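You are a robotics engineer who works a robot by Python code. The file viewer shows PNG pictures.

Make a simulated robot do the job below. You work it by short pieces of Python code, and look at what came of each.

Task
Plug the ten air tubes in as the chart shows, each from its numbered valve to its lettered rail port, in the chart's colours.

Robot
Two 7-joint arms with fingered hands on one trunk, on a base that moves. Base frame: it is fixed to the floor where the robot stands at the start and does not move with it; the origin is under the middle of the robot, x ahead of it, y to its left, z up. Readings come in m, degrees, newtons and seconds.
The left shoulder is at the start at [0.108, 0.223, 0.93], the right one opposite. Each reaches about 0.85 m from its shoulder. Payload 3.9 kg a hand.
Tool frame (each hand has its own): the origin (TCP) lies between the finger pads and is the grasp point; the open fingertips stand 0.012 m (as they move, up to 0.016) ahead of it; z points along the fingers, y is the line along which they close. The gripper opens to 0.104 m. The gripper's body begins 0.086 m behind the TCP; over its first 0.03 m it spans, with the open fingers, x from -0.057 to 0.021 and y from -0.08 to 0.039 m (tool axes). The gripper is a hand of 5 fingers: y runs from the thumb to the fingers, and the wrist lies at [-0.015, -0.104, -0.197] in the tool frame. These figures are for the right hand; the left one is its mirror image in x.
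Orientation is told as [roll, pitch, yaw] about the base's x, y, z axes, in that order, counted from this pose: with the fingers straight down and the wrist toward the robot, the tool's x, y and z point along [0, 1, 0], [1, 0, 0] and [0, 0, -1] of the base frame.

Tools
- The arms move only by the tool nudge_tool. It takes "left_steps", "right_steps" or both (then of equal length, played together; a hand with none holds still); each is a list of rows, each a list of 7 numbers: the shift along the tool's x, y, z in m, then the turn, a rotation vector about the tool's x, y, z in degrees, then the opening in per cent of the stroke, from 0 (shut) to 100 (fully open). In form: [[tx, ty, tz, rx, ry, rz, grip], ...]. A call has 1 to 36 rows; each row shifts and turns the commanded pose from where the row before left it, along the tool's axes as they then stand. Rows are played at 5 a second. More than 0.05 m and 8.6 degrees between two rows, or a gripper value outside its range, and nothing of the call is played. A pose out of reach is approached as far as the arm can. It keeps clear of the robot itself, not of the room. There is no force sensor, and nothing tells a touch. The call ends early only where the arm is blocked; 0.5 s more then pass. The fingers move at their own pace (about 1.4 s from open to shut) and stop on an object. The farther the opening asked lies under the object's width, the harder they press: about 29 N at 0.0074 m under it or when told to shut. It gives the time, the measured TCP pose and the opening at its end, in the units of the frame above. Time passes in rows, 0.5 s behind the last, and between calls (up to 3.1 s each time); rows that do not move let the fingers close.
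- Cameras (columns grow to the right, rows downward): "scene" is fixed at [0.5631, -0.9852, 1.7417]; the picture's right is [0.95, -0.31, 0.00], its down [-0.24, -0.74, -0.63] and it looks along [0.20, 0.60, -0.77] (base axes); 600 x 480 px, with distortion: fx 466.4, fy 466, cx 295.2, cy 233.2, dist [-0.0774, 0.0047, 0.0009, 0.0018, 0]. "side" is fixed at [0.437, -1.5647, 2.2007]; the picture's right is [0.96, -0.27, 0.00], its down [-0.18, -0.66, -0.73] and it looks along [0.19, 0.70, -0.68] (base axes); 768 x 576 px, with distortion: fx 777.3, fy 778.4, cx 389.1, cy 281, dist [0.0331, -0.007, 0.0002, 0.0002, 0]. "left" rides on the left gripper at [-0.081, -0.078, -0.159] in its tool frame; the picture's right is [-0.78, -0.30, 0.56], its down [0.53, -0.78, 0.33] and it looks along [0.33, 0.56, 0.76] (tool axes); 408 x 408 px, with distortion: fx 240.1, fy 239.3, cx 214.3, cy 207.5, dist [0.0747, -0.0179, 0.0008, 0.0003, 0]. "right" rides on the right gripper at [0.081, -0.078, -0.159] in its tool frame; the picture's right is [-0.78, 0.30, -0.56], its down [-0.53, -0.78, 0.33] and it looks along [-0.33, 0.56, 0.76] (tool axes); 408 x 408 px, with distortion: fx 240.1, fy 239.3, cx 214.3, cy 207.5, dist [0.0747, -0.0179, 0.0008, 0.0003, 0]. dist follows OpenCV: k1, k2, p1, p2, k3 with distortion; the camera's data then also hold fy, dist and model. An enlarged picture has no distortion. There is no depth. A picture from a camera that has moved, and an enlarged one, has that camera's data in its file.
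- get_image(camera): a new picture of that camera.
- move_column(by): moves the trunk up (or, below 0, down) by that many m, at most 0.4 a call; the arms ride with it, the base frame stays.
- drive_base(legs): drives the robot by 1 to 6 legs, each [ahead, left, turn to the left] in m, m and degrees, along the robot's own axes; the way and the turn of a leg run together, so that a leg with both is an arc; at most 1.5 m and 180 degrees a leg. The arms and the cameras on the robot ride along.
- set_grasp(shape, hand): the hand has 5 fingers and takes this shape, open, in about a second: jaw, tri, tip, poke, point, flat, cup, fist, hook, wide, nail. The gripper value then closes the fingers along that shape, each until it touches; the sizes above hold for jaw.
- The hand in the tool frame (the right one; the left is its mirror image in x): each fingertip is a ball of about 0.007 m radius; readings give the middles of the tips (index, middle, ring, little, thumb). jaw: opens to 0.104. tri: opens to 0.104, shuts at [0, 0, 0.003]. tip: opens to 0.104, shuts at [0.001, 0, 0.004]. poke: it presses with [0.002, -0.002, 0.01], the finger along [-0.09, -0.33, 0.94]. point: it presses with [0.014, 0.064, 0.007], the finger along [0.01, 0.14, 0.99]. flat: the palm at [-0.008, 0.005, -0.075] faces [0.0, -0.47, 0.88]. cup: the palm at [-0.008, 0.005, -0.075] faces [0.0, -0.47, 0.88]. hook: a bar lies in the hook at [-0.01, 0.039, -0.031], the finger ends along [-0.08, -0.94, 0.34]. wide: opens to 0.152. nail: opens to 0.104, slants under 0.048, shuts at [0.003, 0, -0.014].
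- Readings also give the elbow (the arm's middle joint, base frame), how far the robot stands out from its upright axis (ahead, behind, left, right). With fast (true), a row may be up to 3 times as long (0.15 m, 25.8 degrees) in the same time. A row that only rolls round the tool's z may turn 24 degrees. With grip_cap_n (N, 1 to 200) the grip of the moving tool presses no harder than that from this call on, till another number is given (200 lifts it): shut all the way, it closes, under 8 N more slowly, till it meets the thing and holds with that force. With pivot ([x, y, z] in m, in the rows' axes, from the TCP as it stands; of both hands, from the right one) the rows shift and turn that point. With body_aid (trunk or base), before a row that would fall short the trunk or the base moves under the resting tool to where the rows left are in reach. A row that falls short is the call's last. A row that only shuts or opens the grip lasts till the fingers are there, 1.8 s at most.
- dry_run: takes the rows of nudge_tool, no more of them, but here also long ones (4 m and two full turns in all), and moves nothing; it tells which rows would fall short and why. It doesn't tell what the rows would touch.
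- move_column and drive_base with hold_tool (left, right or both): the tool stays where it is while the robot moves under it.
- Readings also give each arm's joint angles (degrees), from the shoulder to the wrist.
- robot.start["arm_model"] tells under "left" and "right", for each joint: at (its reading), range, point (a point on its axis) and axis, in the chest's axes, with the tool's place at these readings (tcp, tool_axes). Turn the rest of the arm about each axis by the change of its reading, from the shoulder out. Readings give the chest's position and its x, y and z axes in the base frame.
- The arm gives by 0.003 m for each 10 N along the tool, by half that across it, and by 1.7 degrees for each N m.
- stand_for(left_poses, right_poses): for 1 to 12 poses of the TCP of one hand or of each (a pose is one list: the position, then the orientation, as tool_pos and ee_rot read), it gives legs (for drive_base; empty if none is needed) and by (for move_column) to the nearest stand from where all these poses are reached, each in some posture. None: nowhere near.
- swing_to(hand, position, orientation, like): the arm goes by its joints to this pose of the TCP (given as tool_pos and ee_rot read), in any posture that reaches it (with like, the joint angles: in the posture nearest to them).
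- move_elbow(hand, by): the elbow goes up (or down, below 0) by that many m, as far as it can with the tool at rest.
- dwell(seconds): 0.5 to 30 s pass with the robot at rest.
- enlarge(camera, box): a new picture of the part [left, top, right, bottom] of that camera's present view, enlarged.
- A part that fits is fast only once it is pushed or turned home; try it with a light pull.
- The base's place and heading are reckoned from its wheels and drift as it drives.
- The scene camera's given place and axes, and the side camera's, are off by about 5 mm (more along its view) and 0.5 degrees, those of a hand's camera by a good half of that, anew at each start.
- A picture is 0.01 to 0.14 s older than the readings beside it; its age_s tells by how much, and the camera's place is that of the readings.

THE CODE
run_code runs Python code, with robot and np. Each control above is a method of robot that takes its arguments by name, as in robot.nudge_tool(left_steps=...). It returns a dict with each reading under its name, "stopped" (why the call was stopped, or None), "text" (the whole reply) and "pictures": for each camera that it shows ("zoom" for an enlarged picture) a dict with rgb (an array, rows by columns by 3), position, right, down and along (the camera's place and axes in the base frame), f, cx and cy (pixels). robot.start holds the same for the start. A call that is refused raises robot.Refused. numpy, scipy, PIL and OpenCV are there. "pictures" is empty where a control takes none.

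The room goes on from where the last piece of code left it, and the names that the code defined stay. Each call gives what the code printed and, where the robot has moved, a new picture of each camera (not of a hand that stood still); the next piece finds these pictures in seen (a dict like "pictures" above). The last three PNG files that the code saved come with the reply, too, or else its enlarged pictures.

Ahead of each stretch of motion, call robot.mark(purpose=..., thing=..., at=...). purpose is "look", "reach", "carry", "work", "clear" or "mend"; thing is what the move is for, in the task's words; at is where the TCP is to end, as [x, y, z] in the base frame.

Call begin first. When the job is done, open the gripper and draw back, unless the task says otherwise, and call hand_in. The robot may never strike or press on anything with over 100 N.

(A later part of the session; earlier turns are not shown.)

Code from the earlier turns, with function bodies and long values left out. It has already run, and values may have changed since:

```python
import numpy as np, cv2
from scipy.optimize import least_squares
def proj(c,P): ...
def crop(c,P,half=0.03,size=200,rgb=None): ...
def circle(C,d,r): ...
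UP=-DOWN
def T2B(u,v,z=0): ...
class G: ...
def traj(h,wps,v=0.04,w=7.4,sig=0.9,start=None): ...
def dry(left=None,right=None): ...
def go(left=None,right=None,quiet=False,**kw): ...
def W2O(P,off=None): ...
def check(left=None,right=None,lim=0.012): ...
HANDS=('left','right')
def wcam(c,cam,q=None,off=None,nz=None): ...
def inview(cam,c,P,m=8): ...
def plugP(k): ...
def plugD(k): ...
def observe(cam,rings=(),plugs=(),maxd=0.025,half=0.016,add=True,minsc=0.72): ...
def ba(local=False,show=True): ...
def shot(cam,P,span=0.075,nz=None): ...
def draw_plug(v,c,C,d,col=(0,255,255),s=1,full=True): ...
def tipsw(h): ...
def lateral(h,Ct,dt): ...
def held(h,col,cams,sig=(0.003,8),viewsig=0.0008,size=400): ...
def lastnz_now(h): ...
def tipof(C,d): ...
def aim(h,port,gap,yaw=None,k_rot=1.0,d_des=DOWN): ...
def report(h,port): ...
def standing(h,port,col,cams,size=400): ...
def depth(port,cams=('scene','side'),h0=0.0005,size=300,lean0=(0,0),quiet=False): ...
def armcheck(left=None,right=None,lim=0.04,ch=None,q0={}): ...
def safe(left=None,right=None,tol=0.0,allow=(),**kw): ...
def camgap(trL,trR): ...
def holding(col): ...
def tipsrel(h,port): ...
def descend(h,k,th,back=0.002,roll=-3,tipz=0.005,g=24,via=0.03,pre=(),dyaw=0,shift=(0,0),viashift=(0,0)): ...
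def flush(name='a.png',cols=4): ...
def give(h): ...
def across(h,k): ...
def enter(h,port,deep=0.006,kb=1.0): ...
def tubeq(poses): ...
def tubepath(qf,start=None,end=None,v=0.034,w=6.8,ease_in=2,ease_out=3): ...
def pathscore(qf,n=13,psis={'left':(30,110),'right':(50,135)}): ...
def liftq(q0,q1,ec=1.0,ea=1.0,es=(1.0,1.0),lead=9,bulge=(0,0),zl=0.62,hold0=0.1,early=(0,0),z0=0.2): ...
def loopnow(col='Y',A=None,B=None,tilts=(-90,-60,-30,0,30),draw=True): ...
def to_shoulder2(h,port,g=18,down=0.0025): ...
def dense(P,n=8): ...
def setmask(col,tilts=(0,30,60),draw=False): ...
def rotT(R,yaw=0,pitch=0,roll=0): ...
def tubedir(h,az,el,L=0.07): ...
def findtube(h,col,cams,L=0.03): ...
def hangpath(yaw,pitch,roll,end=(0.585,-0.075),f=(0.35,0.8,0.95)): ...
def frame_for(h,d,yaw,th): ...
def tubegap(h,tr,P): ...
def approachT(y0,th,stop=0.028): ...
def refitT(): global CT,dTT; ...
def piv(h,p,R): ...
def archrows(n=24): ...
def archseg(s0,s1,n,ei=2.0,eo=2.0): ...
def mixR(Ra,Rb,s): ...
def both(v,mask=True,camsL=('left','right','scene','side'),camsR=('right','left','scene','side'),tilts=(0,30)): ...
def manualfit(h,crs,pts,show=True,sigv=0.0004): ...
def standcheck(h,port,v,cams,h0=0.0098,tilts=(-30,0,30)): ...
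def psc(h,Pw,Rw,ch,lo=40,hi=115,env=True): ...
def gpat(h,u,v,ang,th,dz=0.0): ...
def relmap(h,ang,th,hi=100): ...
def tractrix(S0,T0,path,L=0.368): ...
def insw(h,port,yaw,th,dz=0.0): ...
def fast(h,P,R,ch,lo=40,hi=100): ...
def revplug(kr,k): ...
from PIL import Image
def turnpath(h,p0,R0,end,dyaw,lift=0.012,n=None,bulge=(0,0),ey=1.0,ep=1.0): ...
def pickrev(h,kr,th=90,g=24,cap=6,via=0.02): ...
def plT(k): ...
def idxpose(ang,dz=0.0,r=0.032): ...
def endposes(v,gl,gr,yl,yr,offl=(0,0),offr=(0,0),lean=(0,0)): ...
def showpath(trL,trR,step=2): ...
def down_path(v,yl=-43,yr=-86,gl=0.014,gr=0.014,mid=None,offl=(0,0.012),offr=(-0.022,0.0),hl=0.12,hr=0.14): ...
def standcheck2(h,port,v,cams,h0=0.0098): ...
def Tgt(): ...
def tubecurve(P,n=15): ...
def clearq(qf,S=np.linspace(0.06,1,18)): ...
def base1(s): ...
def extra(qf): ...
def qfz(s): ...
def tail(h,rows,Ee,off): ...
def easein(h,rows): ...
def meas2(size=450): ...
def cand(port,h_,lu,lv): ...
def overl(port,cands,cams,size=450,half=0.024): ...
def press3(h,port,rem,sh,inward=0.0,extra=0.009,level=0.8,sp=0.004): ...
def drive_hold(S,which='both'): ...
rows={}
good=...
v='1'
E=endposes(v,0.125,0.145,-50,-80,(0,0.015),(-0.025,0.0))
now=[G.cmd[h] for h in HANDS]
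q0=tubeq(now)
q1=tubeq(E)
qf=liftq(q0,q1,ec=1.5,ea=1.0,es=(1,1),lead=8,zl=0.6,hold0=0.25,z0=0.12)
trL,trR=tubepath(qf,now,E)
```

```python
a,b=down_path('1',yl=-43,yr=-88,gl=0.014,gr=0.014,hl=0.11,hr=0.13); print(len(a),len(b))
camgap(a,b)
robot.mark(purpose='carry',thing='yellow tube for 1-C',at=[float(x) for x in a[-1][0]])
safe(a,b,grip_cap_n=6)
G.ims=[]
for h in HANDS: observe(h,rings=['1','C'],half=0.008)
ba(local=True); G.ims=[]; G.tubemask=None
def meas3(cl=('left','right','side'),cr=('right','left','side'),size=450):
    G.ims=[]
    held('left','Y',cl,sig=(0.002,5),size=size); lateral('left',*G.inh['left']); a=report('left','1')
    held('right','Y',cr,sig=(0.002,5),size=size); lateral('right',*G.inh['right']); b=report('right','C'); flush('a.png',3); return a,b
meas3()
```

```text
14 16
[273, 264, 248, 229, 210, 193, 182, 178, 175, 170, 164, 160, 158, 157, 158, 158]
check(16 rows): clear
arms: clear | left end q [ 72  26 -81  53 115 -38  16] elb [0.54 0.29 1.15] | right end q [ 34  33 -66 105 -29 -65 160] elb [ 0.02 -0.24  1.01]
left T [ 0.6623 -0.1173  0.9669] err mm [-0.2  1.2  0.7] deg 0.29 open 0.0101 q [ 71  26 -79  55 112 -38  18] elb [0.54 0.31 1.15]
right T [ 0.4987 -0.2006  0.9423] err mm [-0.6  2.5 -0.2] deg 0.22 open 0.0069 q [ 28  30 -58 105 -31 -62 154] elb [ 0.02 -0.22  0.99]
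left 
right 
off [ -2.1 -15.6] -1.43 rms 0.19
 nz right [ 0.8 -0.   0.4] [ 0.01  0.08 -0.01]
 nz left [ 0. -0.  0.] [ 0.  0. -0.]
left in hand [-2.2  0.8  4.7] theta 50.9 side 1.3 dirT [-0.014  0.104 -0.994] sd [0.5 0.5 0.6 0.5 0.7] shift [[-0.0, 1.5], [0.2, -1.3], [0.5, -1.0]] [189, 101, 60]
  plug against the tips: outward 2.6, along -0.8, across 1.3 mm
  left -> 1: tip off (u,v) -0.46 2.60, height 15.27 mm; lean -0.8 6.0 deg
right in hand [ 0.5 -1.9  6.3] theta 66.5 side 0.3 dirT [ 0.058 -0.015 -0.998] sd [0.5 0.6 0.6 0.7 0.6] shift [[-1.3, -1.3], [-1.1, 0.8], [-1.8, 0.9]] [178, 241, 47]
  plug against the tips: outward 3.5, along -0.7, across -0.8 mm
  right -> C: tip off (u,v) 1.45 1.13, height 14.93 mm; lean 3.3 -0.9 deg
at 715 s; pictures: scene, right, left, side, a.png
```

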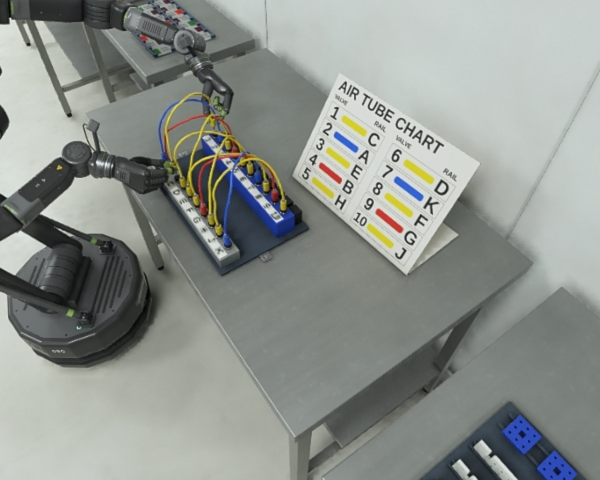

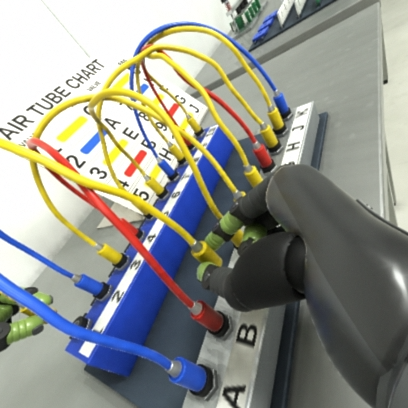

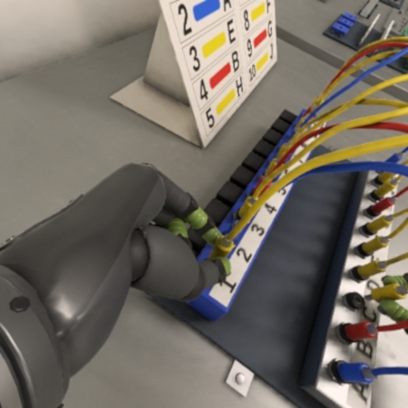

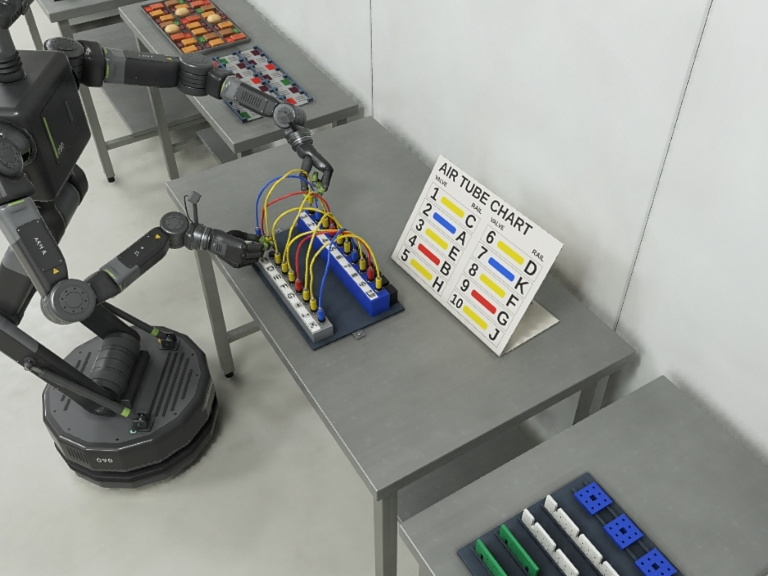

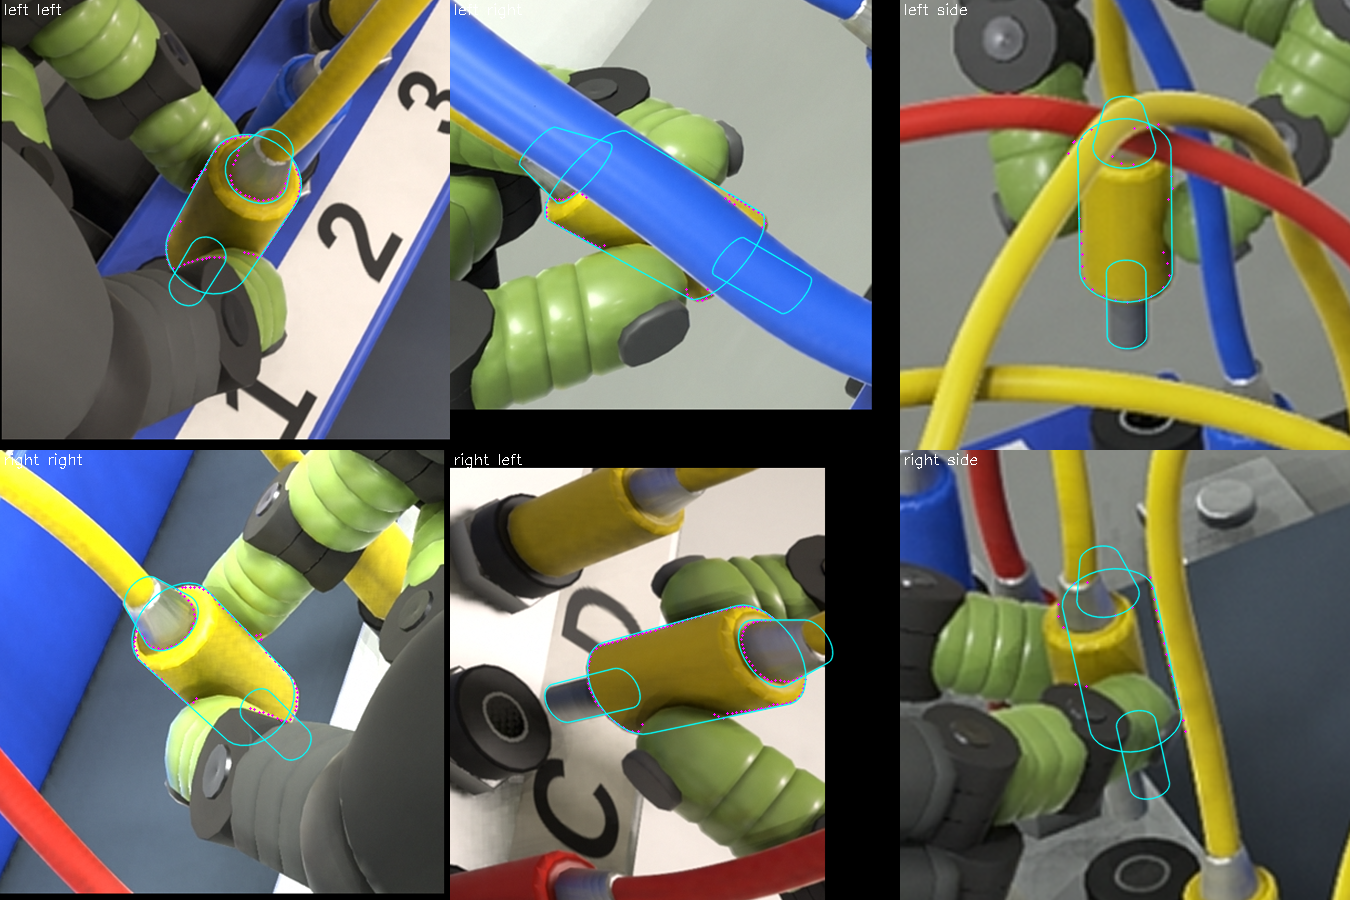

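```python
G.ims=[]
for half in (0.008,0.005,0.004):
    observe('left',rings=['C'],half=half,minsc=0.55,add=False)
observe('right',rings=['1'],half=0.005,minsc=0.5,add=False)
z=robot.get_image(camera='left')['pictures']['left']; print(proj(wcam(z,'left'),[G.po['C']]),inview('left',z,G.po['C']))
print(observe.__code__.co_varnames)
ims=[]
for c,p_ in (('left','C'),('right','1'),('right','B'),('left','2')):
    z=shot(c,G.po[p_]+UP*0.006,0.05,nz=lastnz_now(c))
    if z is None: continue
    im=z['rgb'].copy()
    for rr in (0.0036,0.009):
        for q in proj(z,circle(G.po[p_],UP,rr)): cv2.circle(im,(int(round(q[0])),int(round(q[1]))),1,(255,0,255),-1)
    ims.append(crop(z,G.po[p_]+UP*0.004,0.02,450,im))
Image.fromarray(np.hstack(ims)).save('a.png')
```

```text
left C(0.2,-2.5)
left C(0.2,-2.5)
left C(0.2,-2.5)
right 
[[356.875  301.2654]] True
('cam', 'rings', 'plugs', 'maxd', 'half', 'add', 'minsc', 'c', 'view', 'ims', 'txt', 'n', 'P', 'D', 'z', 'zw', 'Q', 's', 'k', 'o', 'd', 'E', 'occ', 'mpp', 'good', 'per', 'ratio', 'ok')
at 715 s; pictures: a.png
```

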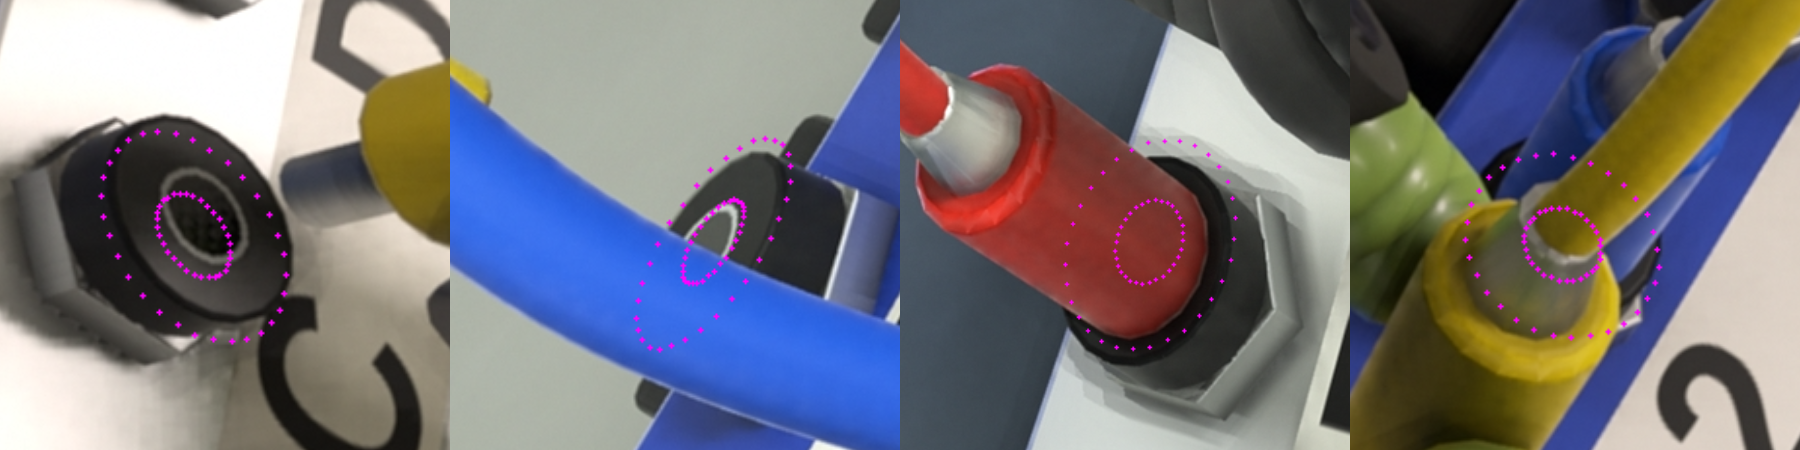

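```python
def alignL():
    G.ims=[]; observe('left',rings=['C'],half=0.006,minsc=0.55); observe('right',rings=['1'],half=0.005,minsc=0.55); ba(local=True,show=False); G.ims=[]
alignL(); observe('left',rings=['C'],half=0.006,minsc=0.55,add=False)
meas3(cl=('left','right','scene','side'),cr=('right','left'),size=400); flush if False else None
```

```text
left C(0.2,-2.5)
right 
left C(-0.0,-2.1)
left in hand [-2.1  1.1  5.2] theta 50.3 side 1.1 dirT [-0.023  0.1   -0.995] sd [0.4 0.5 0.5 0.5 0.5] shift [[0.1, 1.0], [0.7, -0.8], [0.0, -0.8], [0.2, -0.7]] [200, 106, 60, 60]
  plug against the tips: outward 3.0, along -0.4, across 1.6 mm
  left -> 1: tip off (u,v) -0.59 3.19, height 14.47 mm; lean -1.3 5.7 deg
right in hand [ 0.4 -2.2  5.8] theta 67.3 side -0.2 dirT [ 0.043 -0.007 -0.999] sd [0.6 0.6 0.7 0.7 0.7] shift [[-0.4, -0.6], [-0.1, 0.8]] [175, 244]
  plug against the tips: outward 3.0, along -0.8, across -1.1 mm
  right -> C: tip off (u,v) -0.12 2.30, height 13.96 mm; lean 2.5 -0.4 deg
at 715 s; pictures: a.png
```

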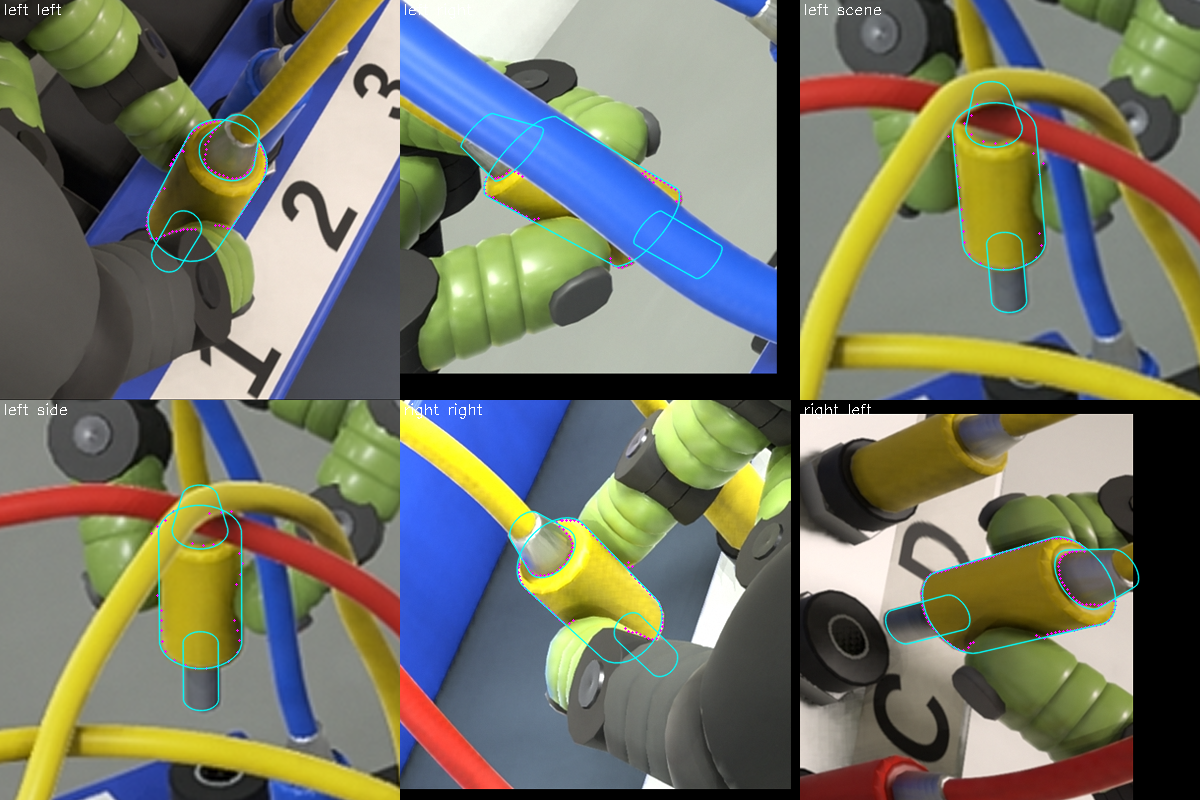

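```python
C,d=G.plug['right']; G.plug['right']=(C+T2B(0,-0.0005),d)
rows=[]
for h,port in (('left','1'),('right','C')):
    P,R=aim(h,port,0.004); rows.append(traj(h,[(P,R,0,0.005)],sig=0.5))
robot.mark(purpose='carry',thing='yellow tube for 1-C',at=[float(x) for x in rows[0][-1][0]])
safe(*rows,allow=('ports',),grip_cap_n=6)
alignL(); meas3(cl=('left','right','scene','side'),cr=('right','left'),size=400)
def ringview(lst,size=450,half=0.016):
    ims=[]
    for c,p_,h in lst:
        z=shot(c,G.po[p_]+UP*0.006,0.045,nz=lastnz_now(c))
        if z is None: continue
        im=crop(z,G.po[p_]+UP*0.005,half,size,z['rgb']); ov=z['rgb'].copy(); draw_plug(ov,z,*G.plug[h])
        for q in proj(z,circle(G.po[p_],UP,0.0036)): cv2.circle(ov,(int(round(q[0])),int(round(q[1]))),1,(255,0,255),-1)
        ims.append(np.vstack([im,crop(z,G.po[p_]+UP*0.005,half,size,ov)]))
    Image.fromarray(np.hstack(ims)).save('b.png')
ringview([('left','C','right'),('side','C','right'),('right','1','left'),('side','1','left')],size=400)
```

```text
check(4 rows): right ports itip 8.0mm@3; right arches idip 10.3mm@3; right ports idip 8.5mm@3
arms: clear | left end q [ 66  26 -74  54 116 -35   8] elb [0.53 0.3  1.12] | right end q [ 28  30 -58 104 -29 -62 152] elb [ 0.02 -0.22  0.99]
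left T [ 0.6609 -0.1167  0.9549] err mm [-1.7  1.7 -0.5] deg 0.19 open 0.0101 q [ 66  27 -74  56 115 -34  10] elb [0.53 0.32 1.12]
right T [ 0.4991 -0.2036  0.9333] err mm [-1.2  1.3  0.5] deg 0.17 open 0.0059 q [ 28  30 -58 104 -30 -62 152] elb [ 0.03 -0.22  0.99]
left 
right 
left in hand [-2.6  1.1  5.1] theta 49.0 side 2.2 dirT [-0.008 -0.031 -0.999] sd [0.5 0.5 0.5 0.8 0.5] shift [[-0.1, 0.7], [-0.3, -0.7], [0.0, 0.1], [0.0, -0.0]] [185, 136, 72, 71]
  plug against the tips: outward 3.2, along -0.7, across 1.6 mm
  left -> 1: tip off (u,v) -1.37 -1.23, height 3.97 mm; lean -0.5 -1.8 deg
right in hand [ 0.9 -2.4  5.6] theta 65.8 side -0.6 dirT [ 0.031  0.003 -1.   ] sd [0.6 0.7 0.7 0.7 0.6] shift [[-0.3, -0.5], [0.0, 0.7]] [169, 230]
  plug against the tips: outward 2.5, along -0.9, across -1.6 mm
  right -> C: tip off (u,v) -0.37 -0.17, height 5.22 mm; lean 1.8 0.1 deg
at 716 s; pictures: scene, right, left, side, a.png, b.png
```

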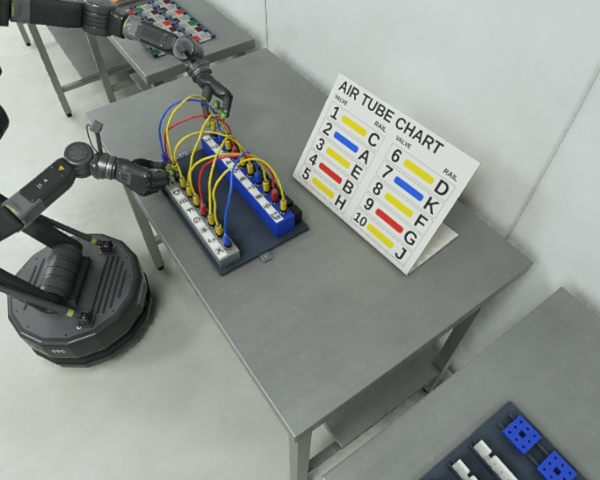

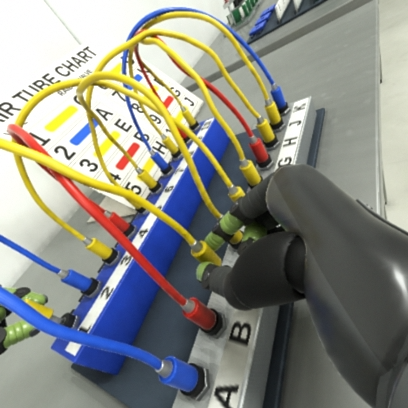

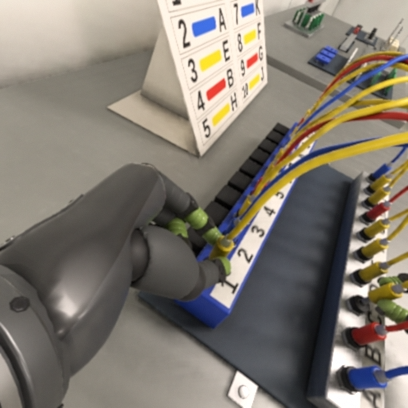

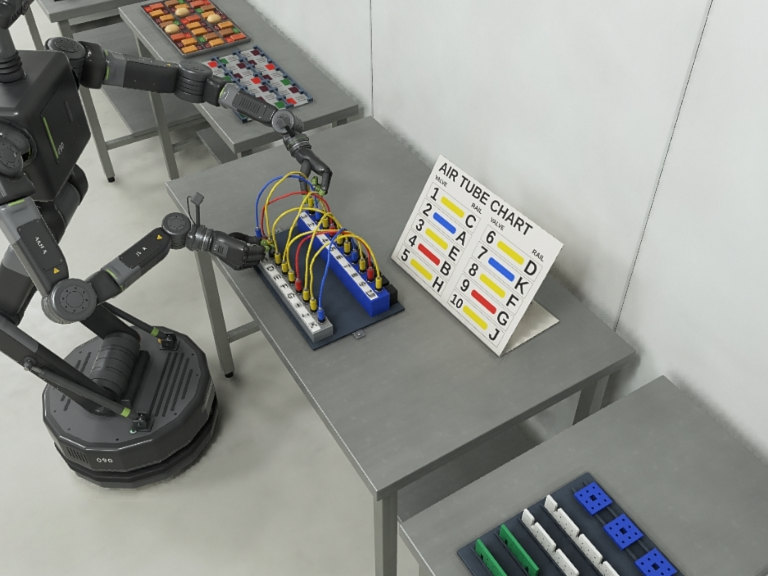

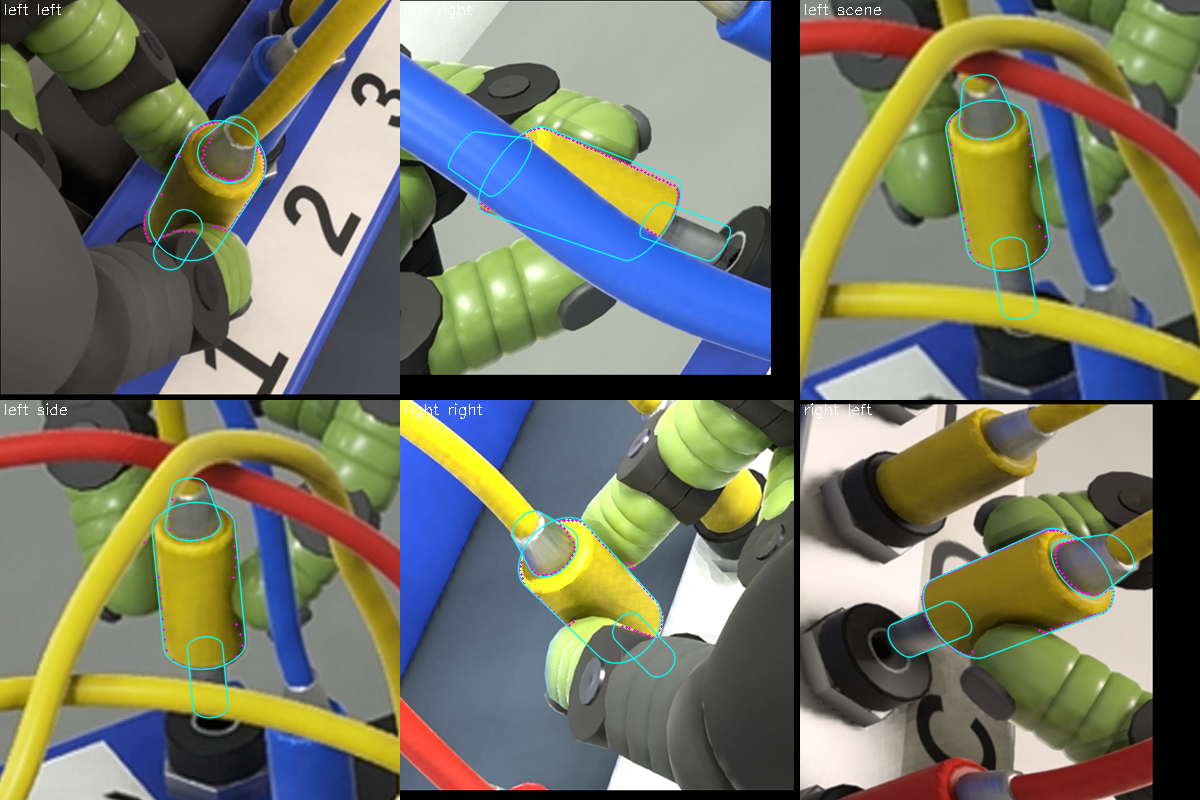

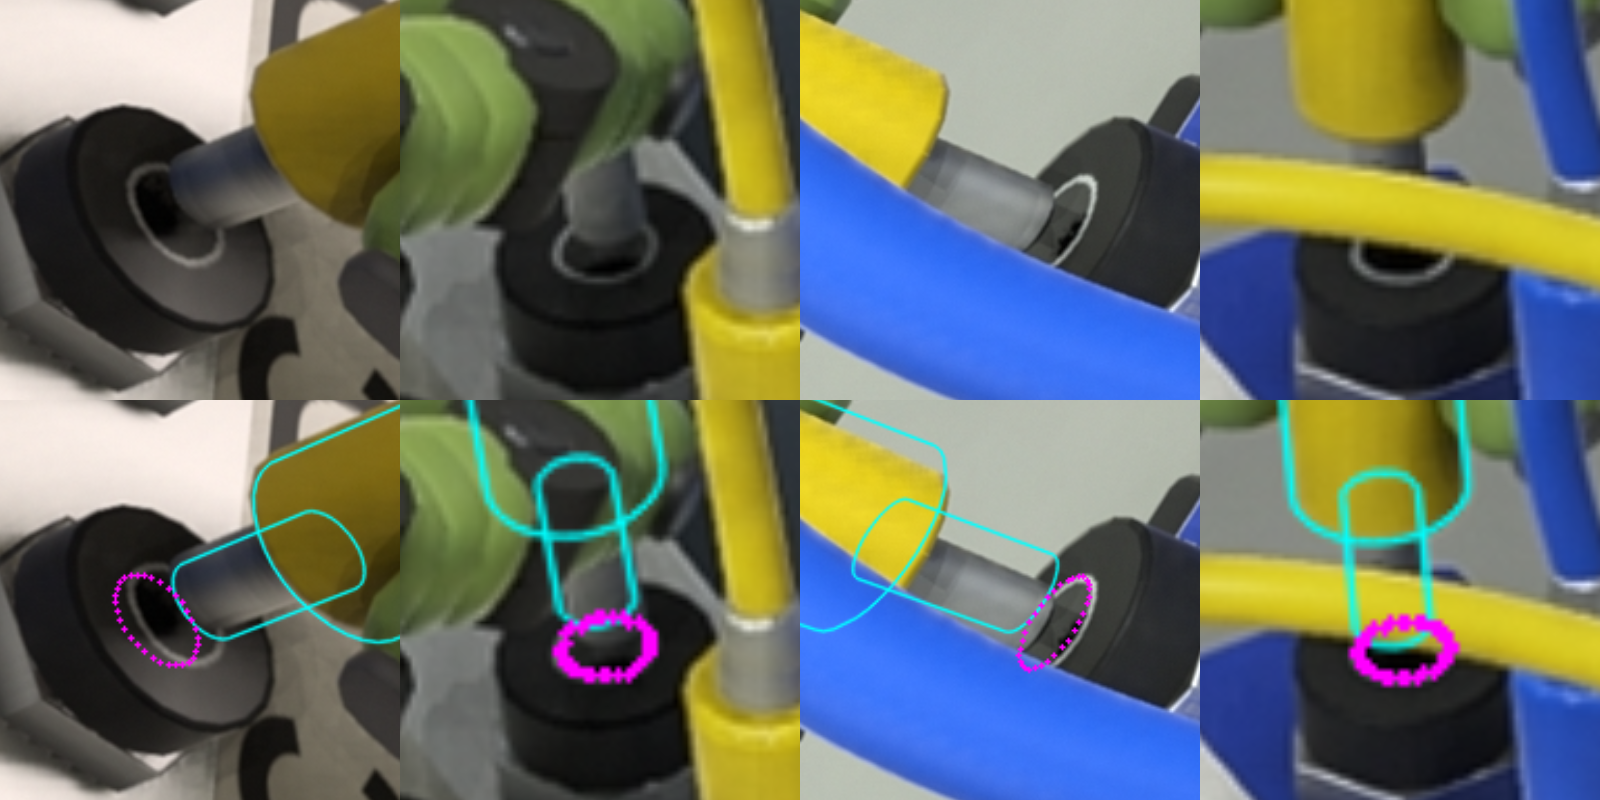

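```python
VW={}
def bigview(lst,half=0.011,size=600,name='a.png'):
    ims=[]
    for c,p_ in lst:
        z=shot(c,G.po[p_]+UP*0.004,0.04,nz=lastnz_now(c)); P0=G.po[p_]+UP*0.003
        uv=proj(z,[P0])[0]; dist=(P0-z['position'])@z['along']; s=half*z['f']/dist; k=size/(2*s)
        M=np.array([[k,0,size/2-k*uv[0]],[0,k,size/2-k*uv[1]]]); im=cv2.warpAffine(z['rgb'],M,(size,size),flags=cv2.INTER_CUBIC)
        im=(255*(im/255.)**0.7).astype(np.uint8); VW[(c,p_)]=(z,M)
        ims.append(im)
    return ims
def toview(key,P): z,M=VW[key]; q=proj(z,np.atleast_2d(P)); return q@M[:,:2].T+M[:,2]
def drawrt(im,key,ringsh,tip,d,rs=0.003):
    im=im.copy(); p_=key[1]
    for q in toview(key,circle(G.po[p_],UP,0.0038))+ringsh: cv2.circle(im,(int(round(q[0])),int(round(q[1]))),1,(255,0,255),-1)
    for t in (0.0,0.013):
        for q in toview(key,circle(tip-d*t,d,rs))+ringsh: cv2.circle(im,(int(round(q[0])),int(round(q[1]))),1,(0,255,255),-1)
    return im
keys=[('left','C'),('side','C'),('right','1'),('side','1')]
ims=bigview(keys); out=[]
for im,k in zip(ims,keys):
    C,d=G.plug['right' if k[1]=='C' else 'left']; out.append(drawrt(im,k,np.zeros(2),tipof(C,d),d))
Image.fromarray(np.vstack([np.hstack(out[:2]),np.hstack(out[2:])])).save('a.png'); print(G.rb,G.Lb,G.Lstem)
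```

```text
0.006589604833891912 0.025144785704978162 0.0127
at 716 s; pictures: a.png
```

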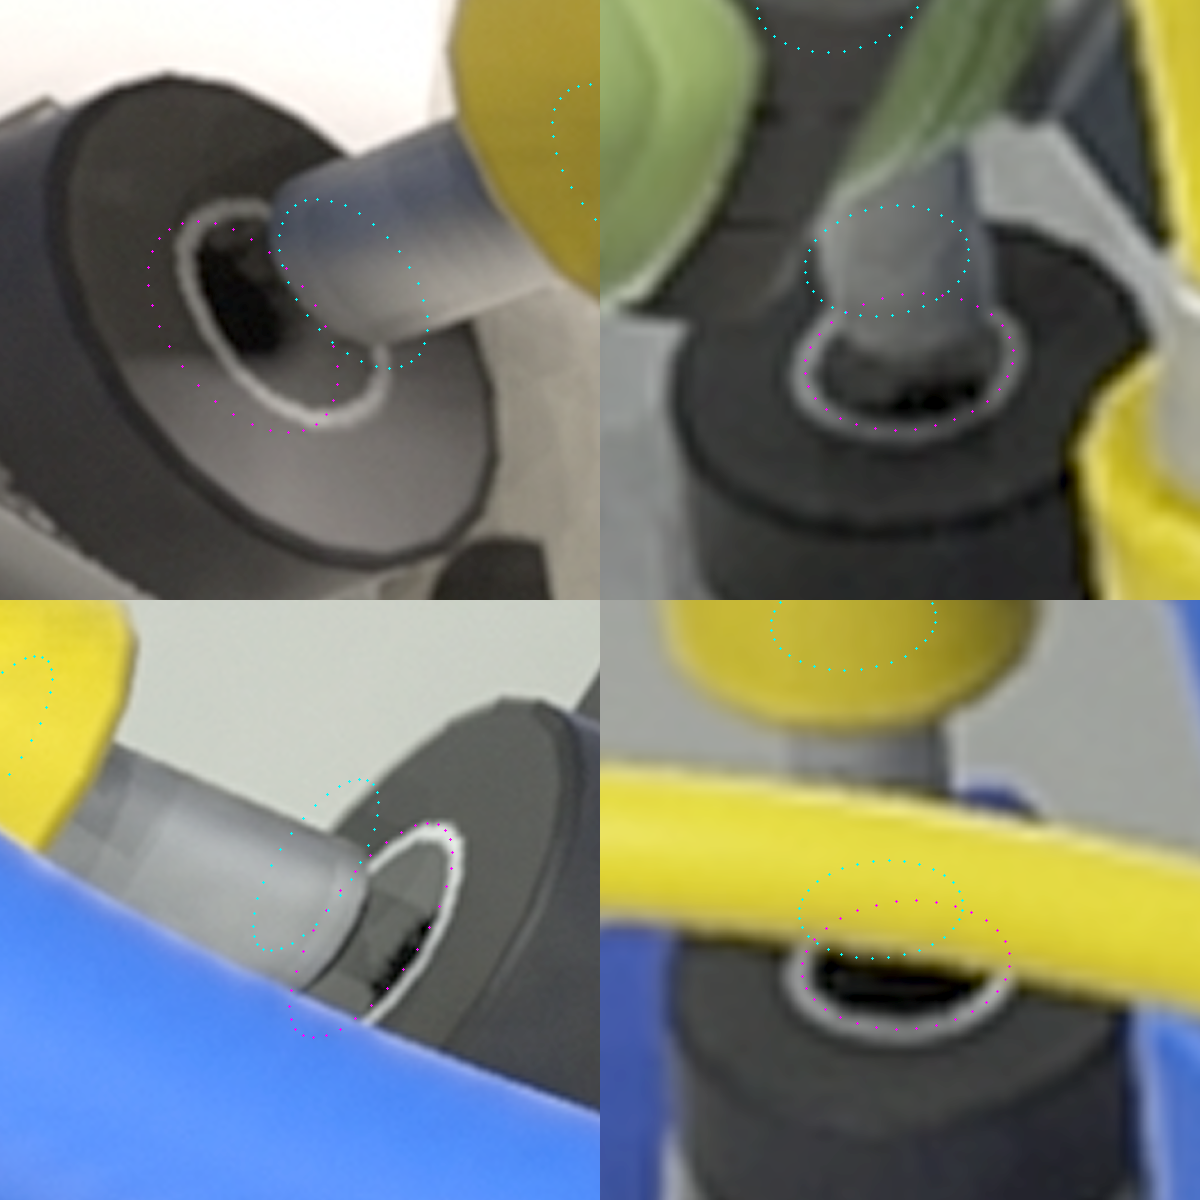

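```python
def solve_tip(port,obs,x0):
    P0=G.po[port]
    def F(x):
        r=[]
        for key,rel,w in obs:
            q=toview(key,P0+T2B(*(x/1000)))[0]-toview(key,P0)[0]; r+=list((q-np.array(rel))/27.3*np.array(w))
        return r
    o=least_squares(F,x0); print(port,o.x.round(2),'res mm',np.round(o.fun,2)); return o.x
xr=solve_tip('C',[(('left','C'),(56,-48),(1,1)),(('side','C'),(4,-51),(1,1))],np.array([0,0,4.]))
xl=solve_tip('1',[(('right','1'),(-58,-9),(1,1)),(('side','1'),(-16,-58),(1,0.4))],np.array([0,0,4.]))
```

```text
C [ 0.16 -0.83  3.03] res mm [0.02 0.02 0.03 0.  ]
1 [-0.26  0.42  2.3 ] res mm [-0.02 -0.   -0.    0.07]
at 716 s; pictures: none, as the robot has not moved
```

```python
for h,port,x in (('left','1',xl),('right','C',xr)):
    C,d=G.plug[h]; G.plug[h]=(C+(G.po[port]+T2B(*(x/1000)))-tipof(C,d),d)
a,b=enter('left','1',deep=0.0045,kb=0.0),enter('right','C',deep=0.0045,kb=0.0)
robot.mark(purpose='work',thing='yellow tube into valve 1 and port C',at=[float(x) for x in a[-1][0]])
safe(a,b,allow=('ports',),grip_cap_n=6)
meas3(cl=('left','right','scene','side'),cr=('right','left'),size=400)
ims=bigview(keys,half=0.014,size=400); Image.fromarray(np.hstack(ims)).save('b.png')
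```

```text
check(4 rows): right ports itip 8.3mm@0; right ports idip 6.2mm@3; right arches idip 10.5mm@1
arms: clear | left end q [ 66  26 -74  53 114 -36   9] elb [0.53 0.3  1.12] | right end q [ 28  30 -58 103 -28 -62 151] elb [ 0.02 -0.22  0.99]
left T [ 0.6617 -0.119   0.9491] err mm [-0.8  0.7  0.4] deg 0.43 open 0.0102 q [ 66  26 -74  55 114 -34  10] elb [0.53 0.32 1.12]
right T [ 0.4989 -0.2027  0.9266] err mm [-1.8  1.1  1.3] deg 0.30 open 0.0059 q [ 28  30 -58 104 -29 -63 151] elb [ 0.02 -0.22  0.99]
left in hand [-3.   0.8  4.5] theta 53.5 side -0.2 dirT [ 0.026  0.07  -0.997] sd [0.5 0.5 0.5 0.8 0.5] shift [[0.2, 1.1], [-0.3, -0.7], [0.2, -0.1], [0.3, -0.2]] [204, 187, 60, 56]
  plug against the tips: outward 2.9, along -1.8, across 1.3 mm
  left -> 1: tip off (u,v) -0.23 -0.52, height -1.29 mm; lean 1.5 4.0 deg
right in hand [ 1.1 -1.8  6.7] theta 66.3 side -0.8 dirT [ 0.003  0.008 -1.   ] sd [0.6 0.7 0.7 0.7 0.6] shift [[-0.5, -0.6], [0.2, 1.1]] [184, 233]
  plug against the tips: outward 3.1, along -0.5, across -1.2 mm
  right -> C: tip off (u,v) 0.10 0.20, height -1.65 mm; lean 0.1 0.4 deg
at 717 s; pictures: scene, right, left, side, a.png, b.png
```

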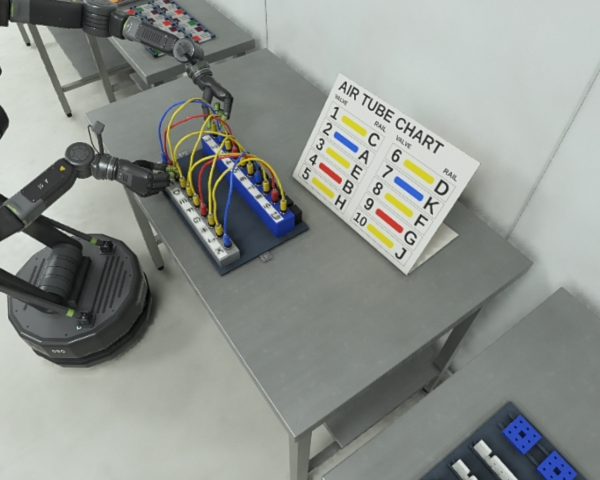

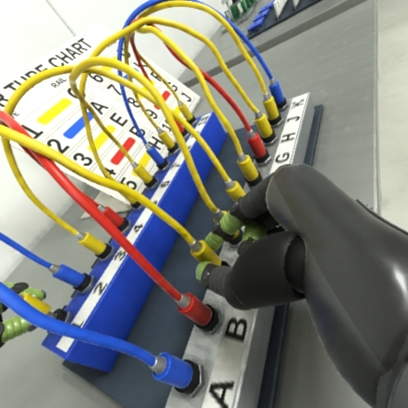

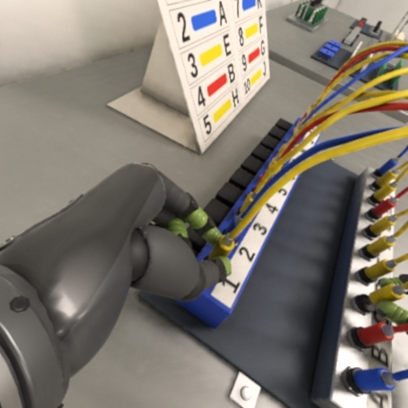

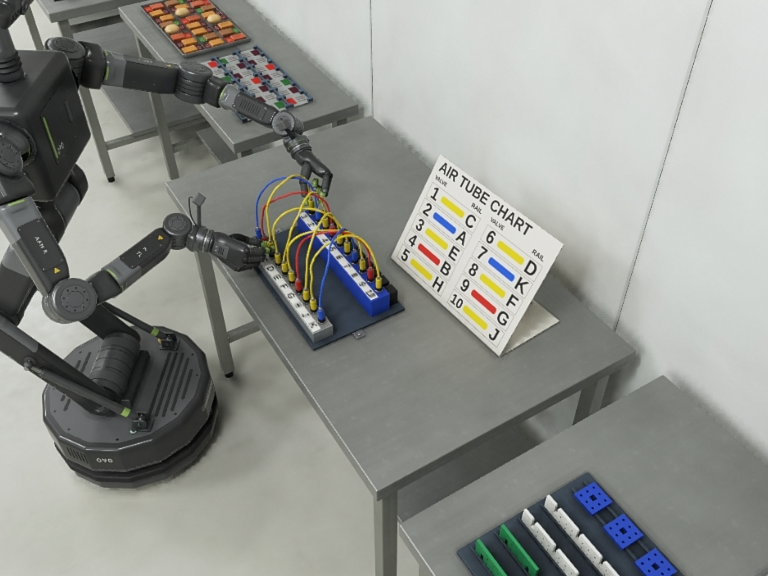

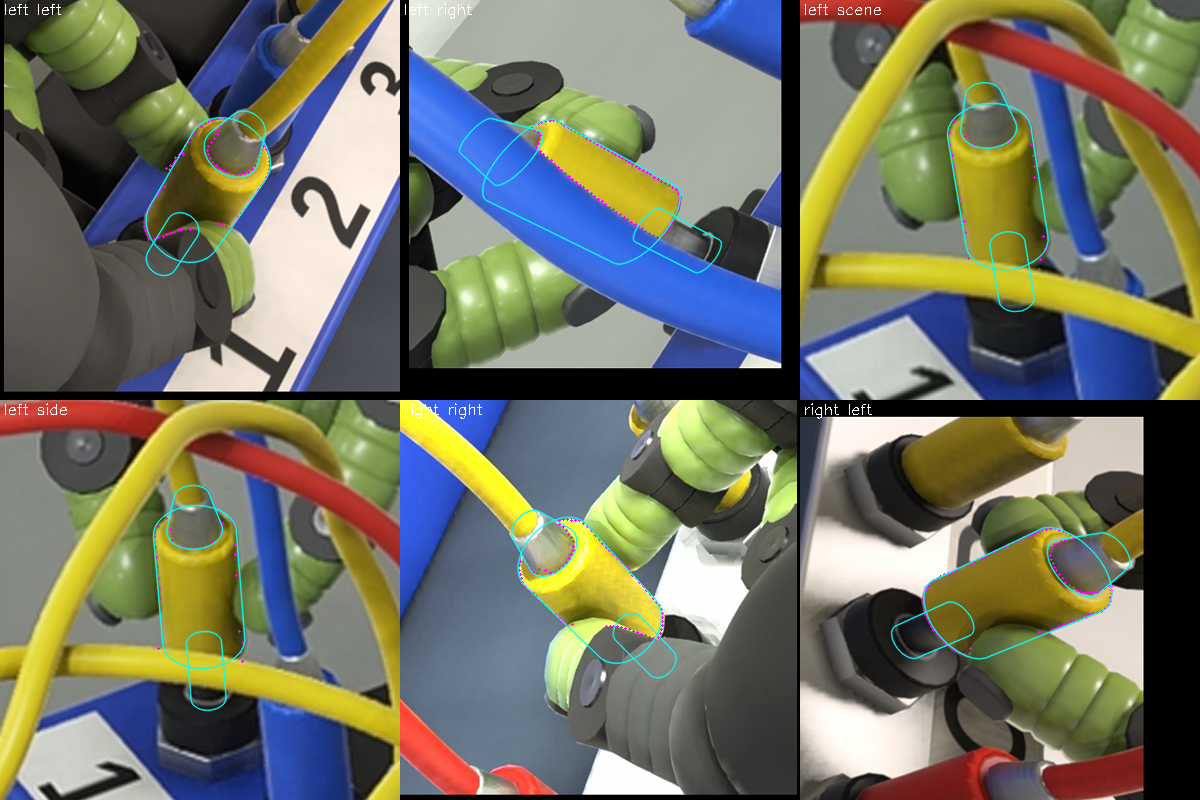

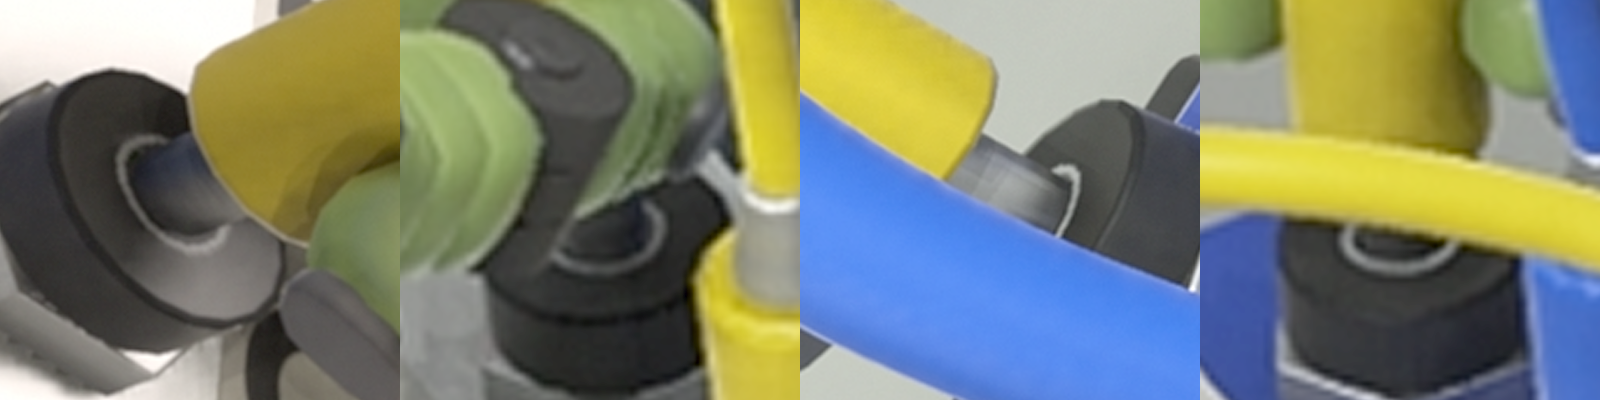

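```python
tr=to_shoulder2('left','1',g=20,down=0.0015)
robot.mark(purpose='work',thing='yellow tube into valve 1',at=[float(x) for x in tr[-1][0]])
safe(left=tr,allow=('ports','arches'),grip_cap_n=6)
G.ims=[]; G.tubemask=None
r=depth('1',('left','right','scene','side'),h0=0.0098,size=400); G.plug['left']=(r[2],r[3])
standing('left','1','Y',('left','right','scene','side'),size=400); print(G.inh['left']); tipsrel('left','1'); flush('a.png',4)
```

```text
check(9 rows): clear
arms: clear | left end q [ 68  26 -74  55 112 -36  13] elb [0.54 0.3  1.13]
left T [ 0.6591 -0.1237  0.9677] err mm [-1.8  1.7 -0.1] deg 0.34 open 0.0195 q [ 68  27 -75  57 112 -34  14] elb [0.53 0.32 1.13]
1: sleeve 10.38 mm above the collar, lean 2.8 4.0 [198, 184, 67, 68]
  left -> 1: tip off (u,v) -0.20 -0.38, height -2.10 mm; lean 2.5 3.5 deg
  plug against the tips: outward -1.3, along -0.6, across -0.4 mm
   [196, 183, 65, 65] [[0.0, 0.6], [-0.1, -0.4], [0.0, -0.0], [0.1, -0.1]]
(array([ 0.0152, -0.0008,  0.0135]), array([0.8068, 0.0148, 0.5907]))
  tips rel port: index [ 10.1 -17.3  40.4] thumb [-14.9   8.2  43.1] mid [-2.4 -4.6 41.8] tcp [ 0.2 -2.9 43.9]
at 720 s; pictures: scene, left, side, a.png
```

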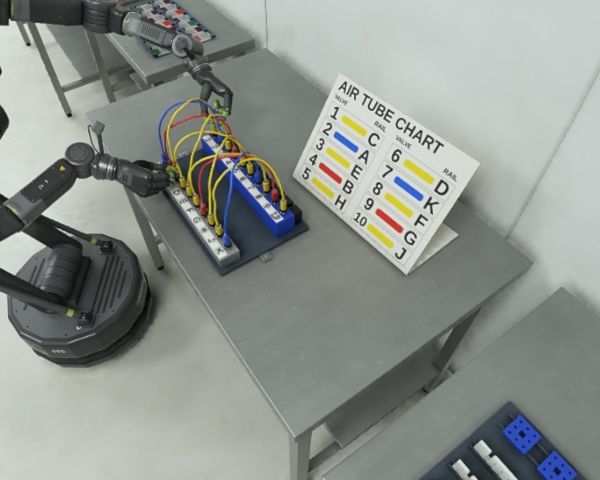

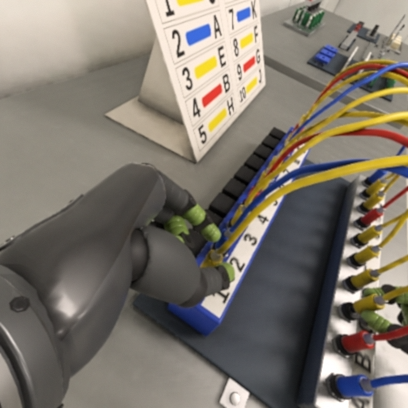

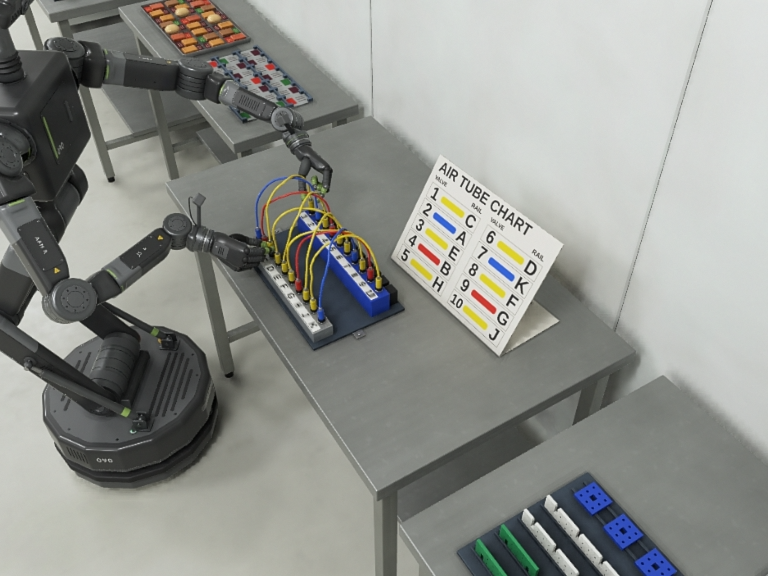

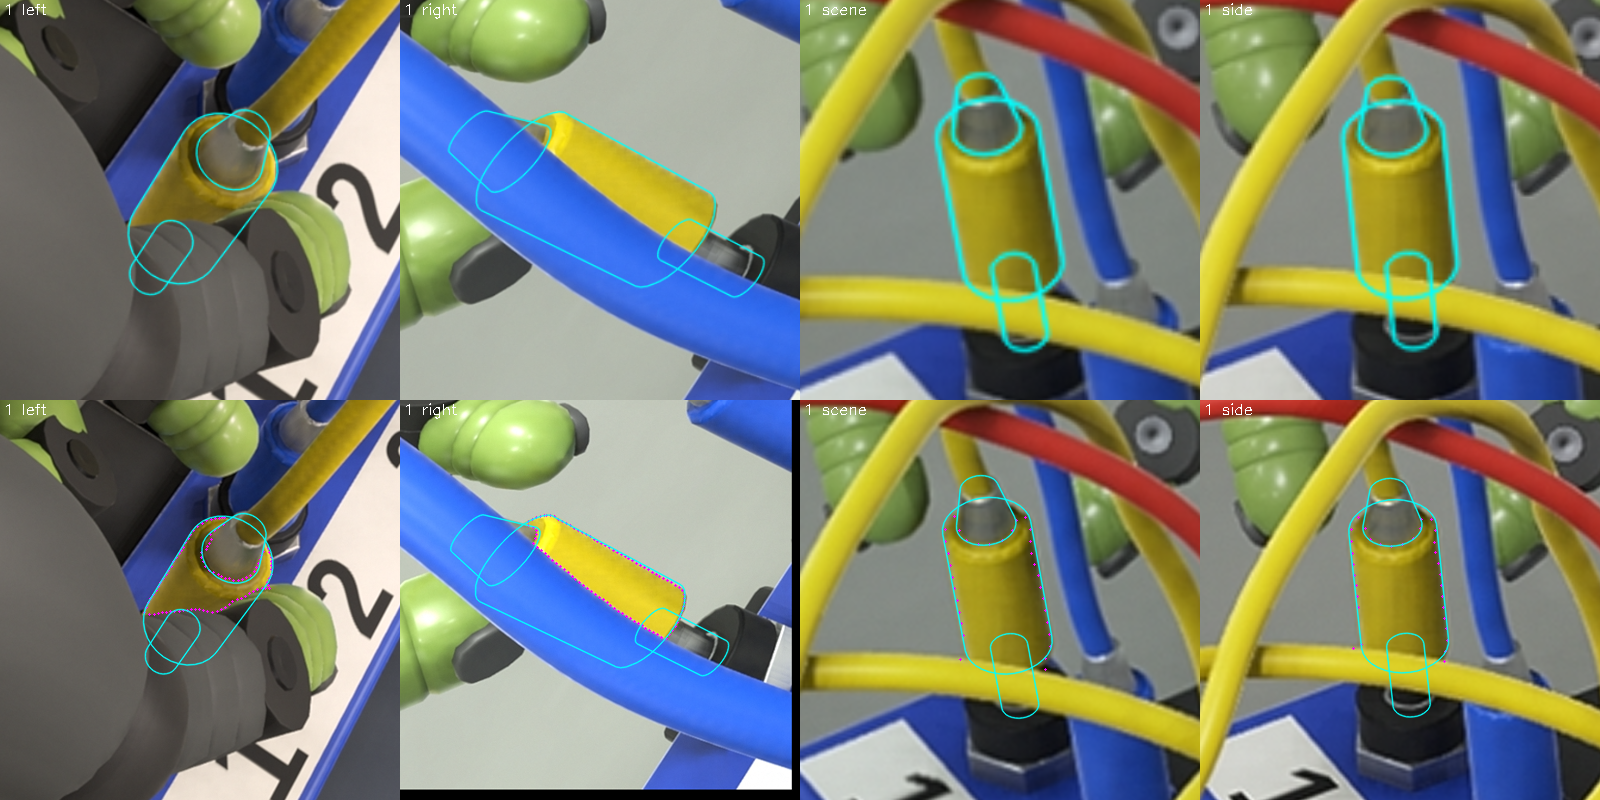

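```python
tr=press3('left','1',0.0100,(0.0019,0.0030),inward=-0.0007,extra=0.009)
robot.mark(purpose='work',thing='yellow tube into valve 1',at=[float(x) for x in tr[-1][0]])
safe(left=tr,allow=('ports','arches'),grip_cap_n=12)
G.ims=[]; r=depth('1',('right','scene','side'),h0=0.0,size=400); tipsrel('left','1'); print('give',give('left')*1000); flush('a.png',3)
ims=bigview([('right','1'),('right','2'),('right','3'),('side','1')],half=0.014,size=400); Image.fromarray(np.hstack(ims)).save('b.png')
```

```text
check(10 rows): clear
arms: clear | left end q [ 65  26 -74  55 116 -32   6] elb [0.53 0.31 1.12]
left T [ 0.6626 -0.1208  0.9637] err mm [-0.5  0.8 11.7] deg 0.69 open 0.0002 q [ 66  27 -74  56 115 -32   7] elb [0.53 0.32 1.13]
1: sleeve 3.93 mm above the collar, lean -2.6 3.0 [181, 52, 50]
  tips rel port: index [ 6.2 -7.5 39. ] thumb [-5.9  3.5 38.1] mid [ 0.2 -2.  38.6] tcp [ 3.9 -0.1 40. ]
give 11.70600783182052
at 723 s; pictures: scene, left, side, a.png, b.png
```

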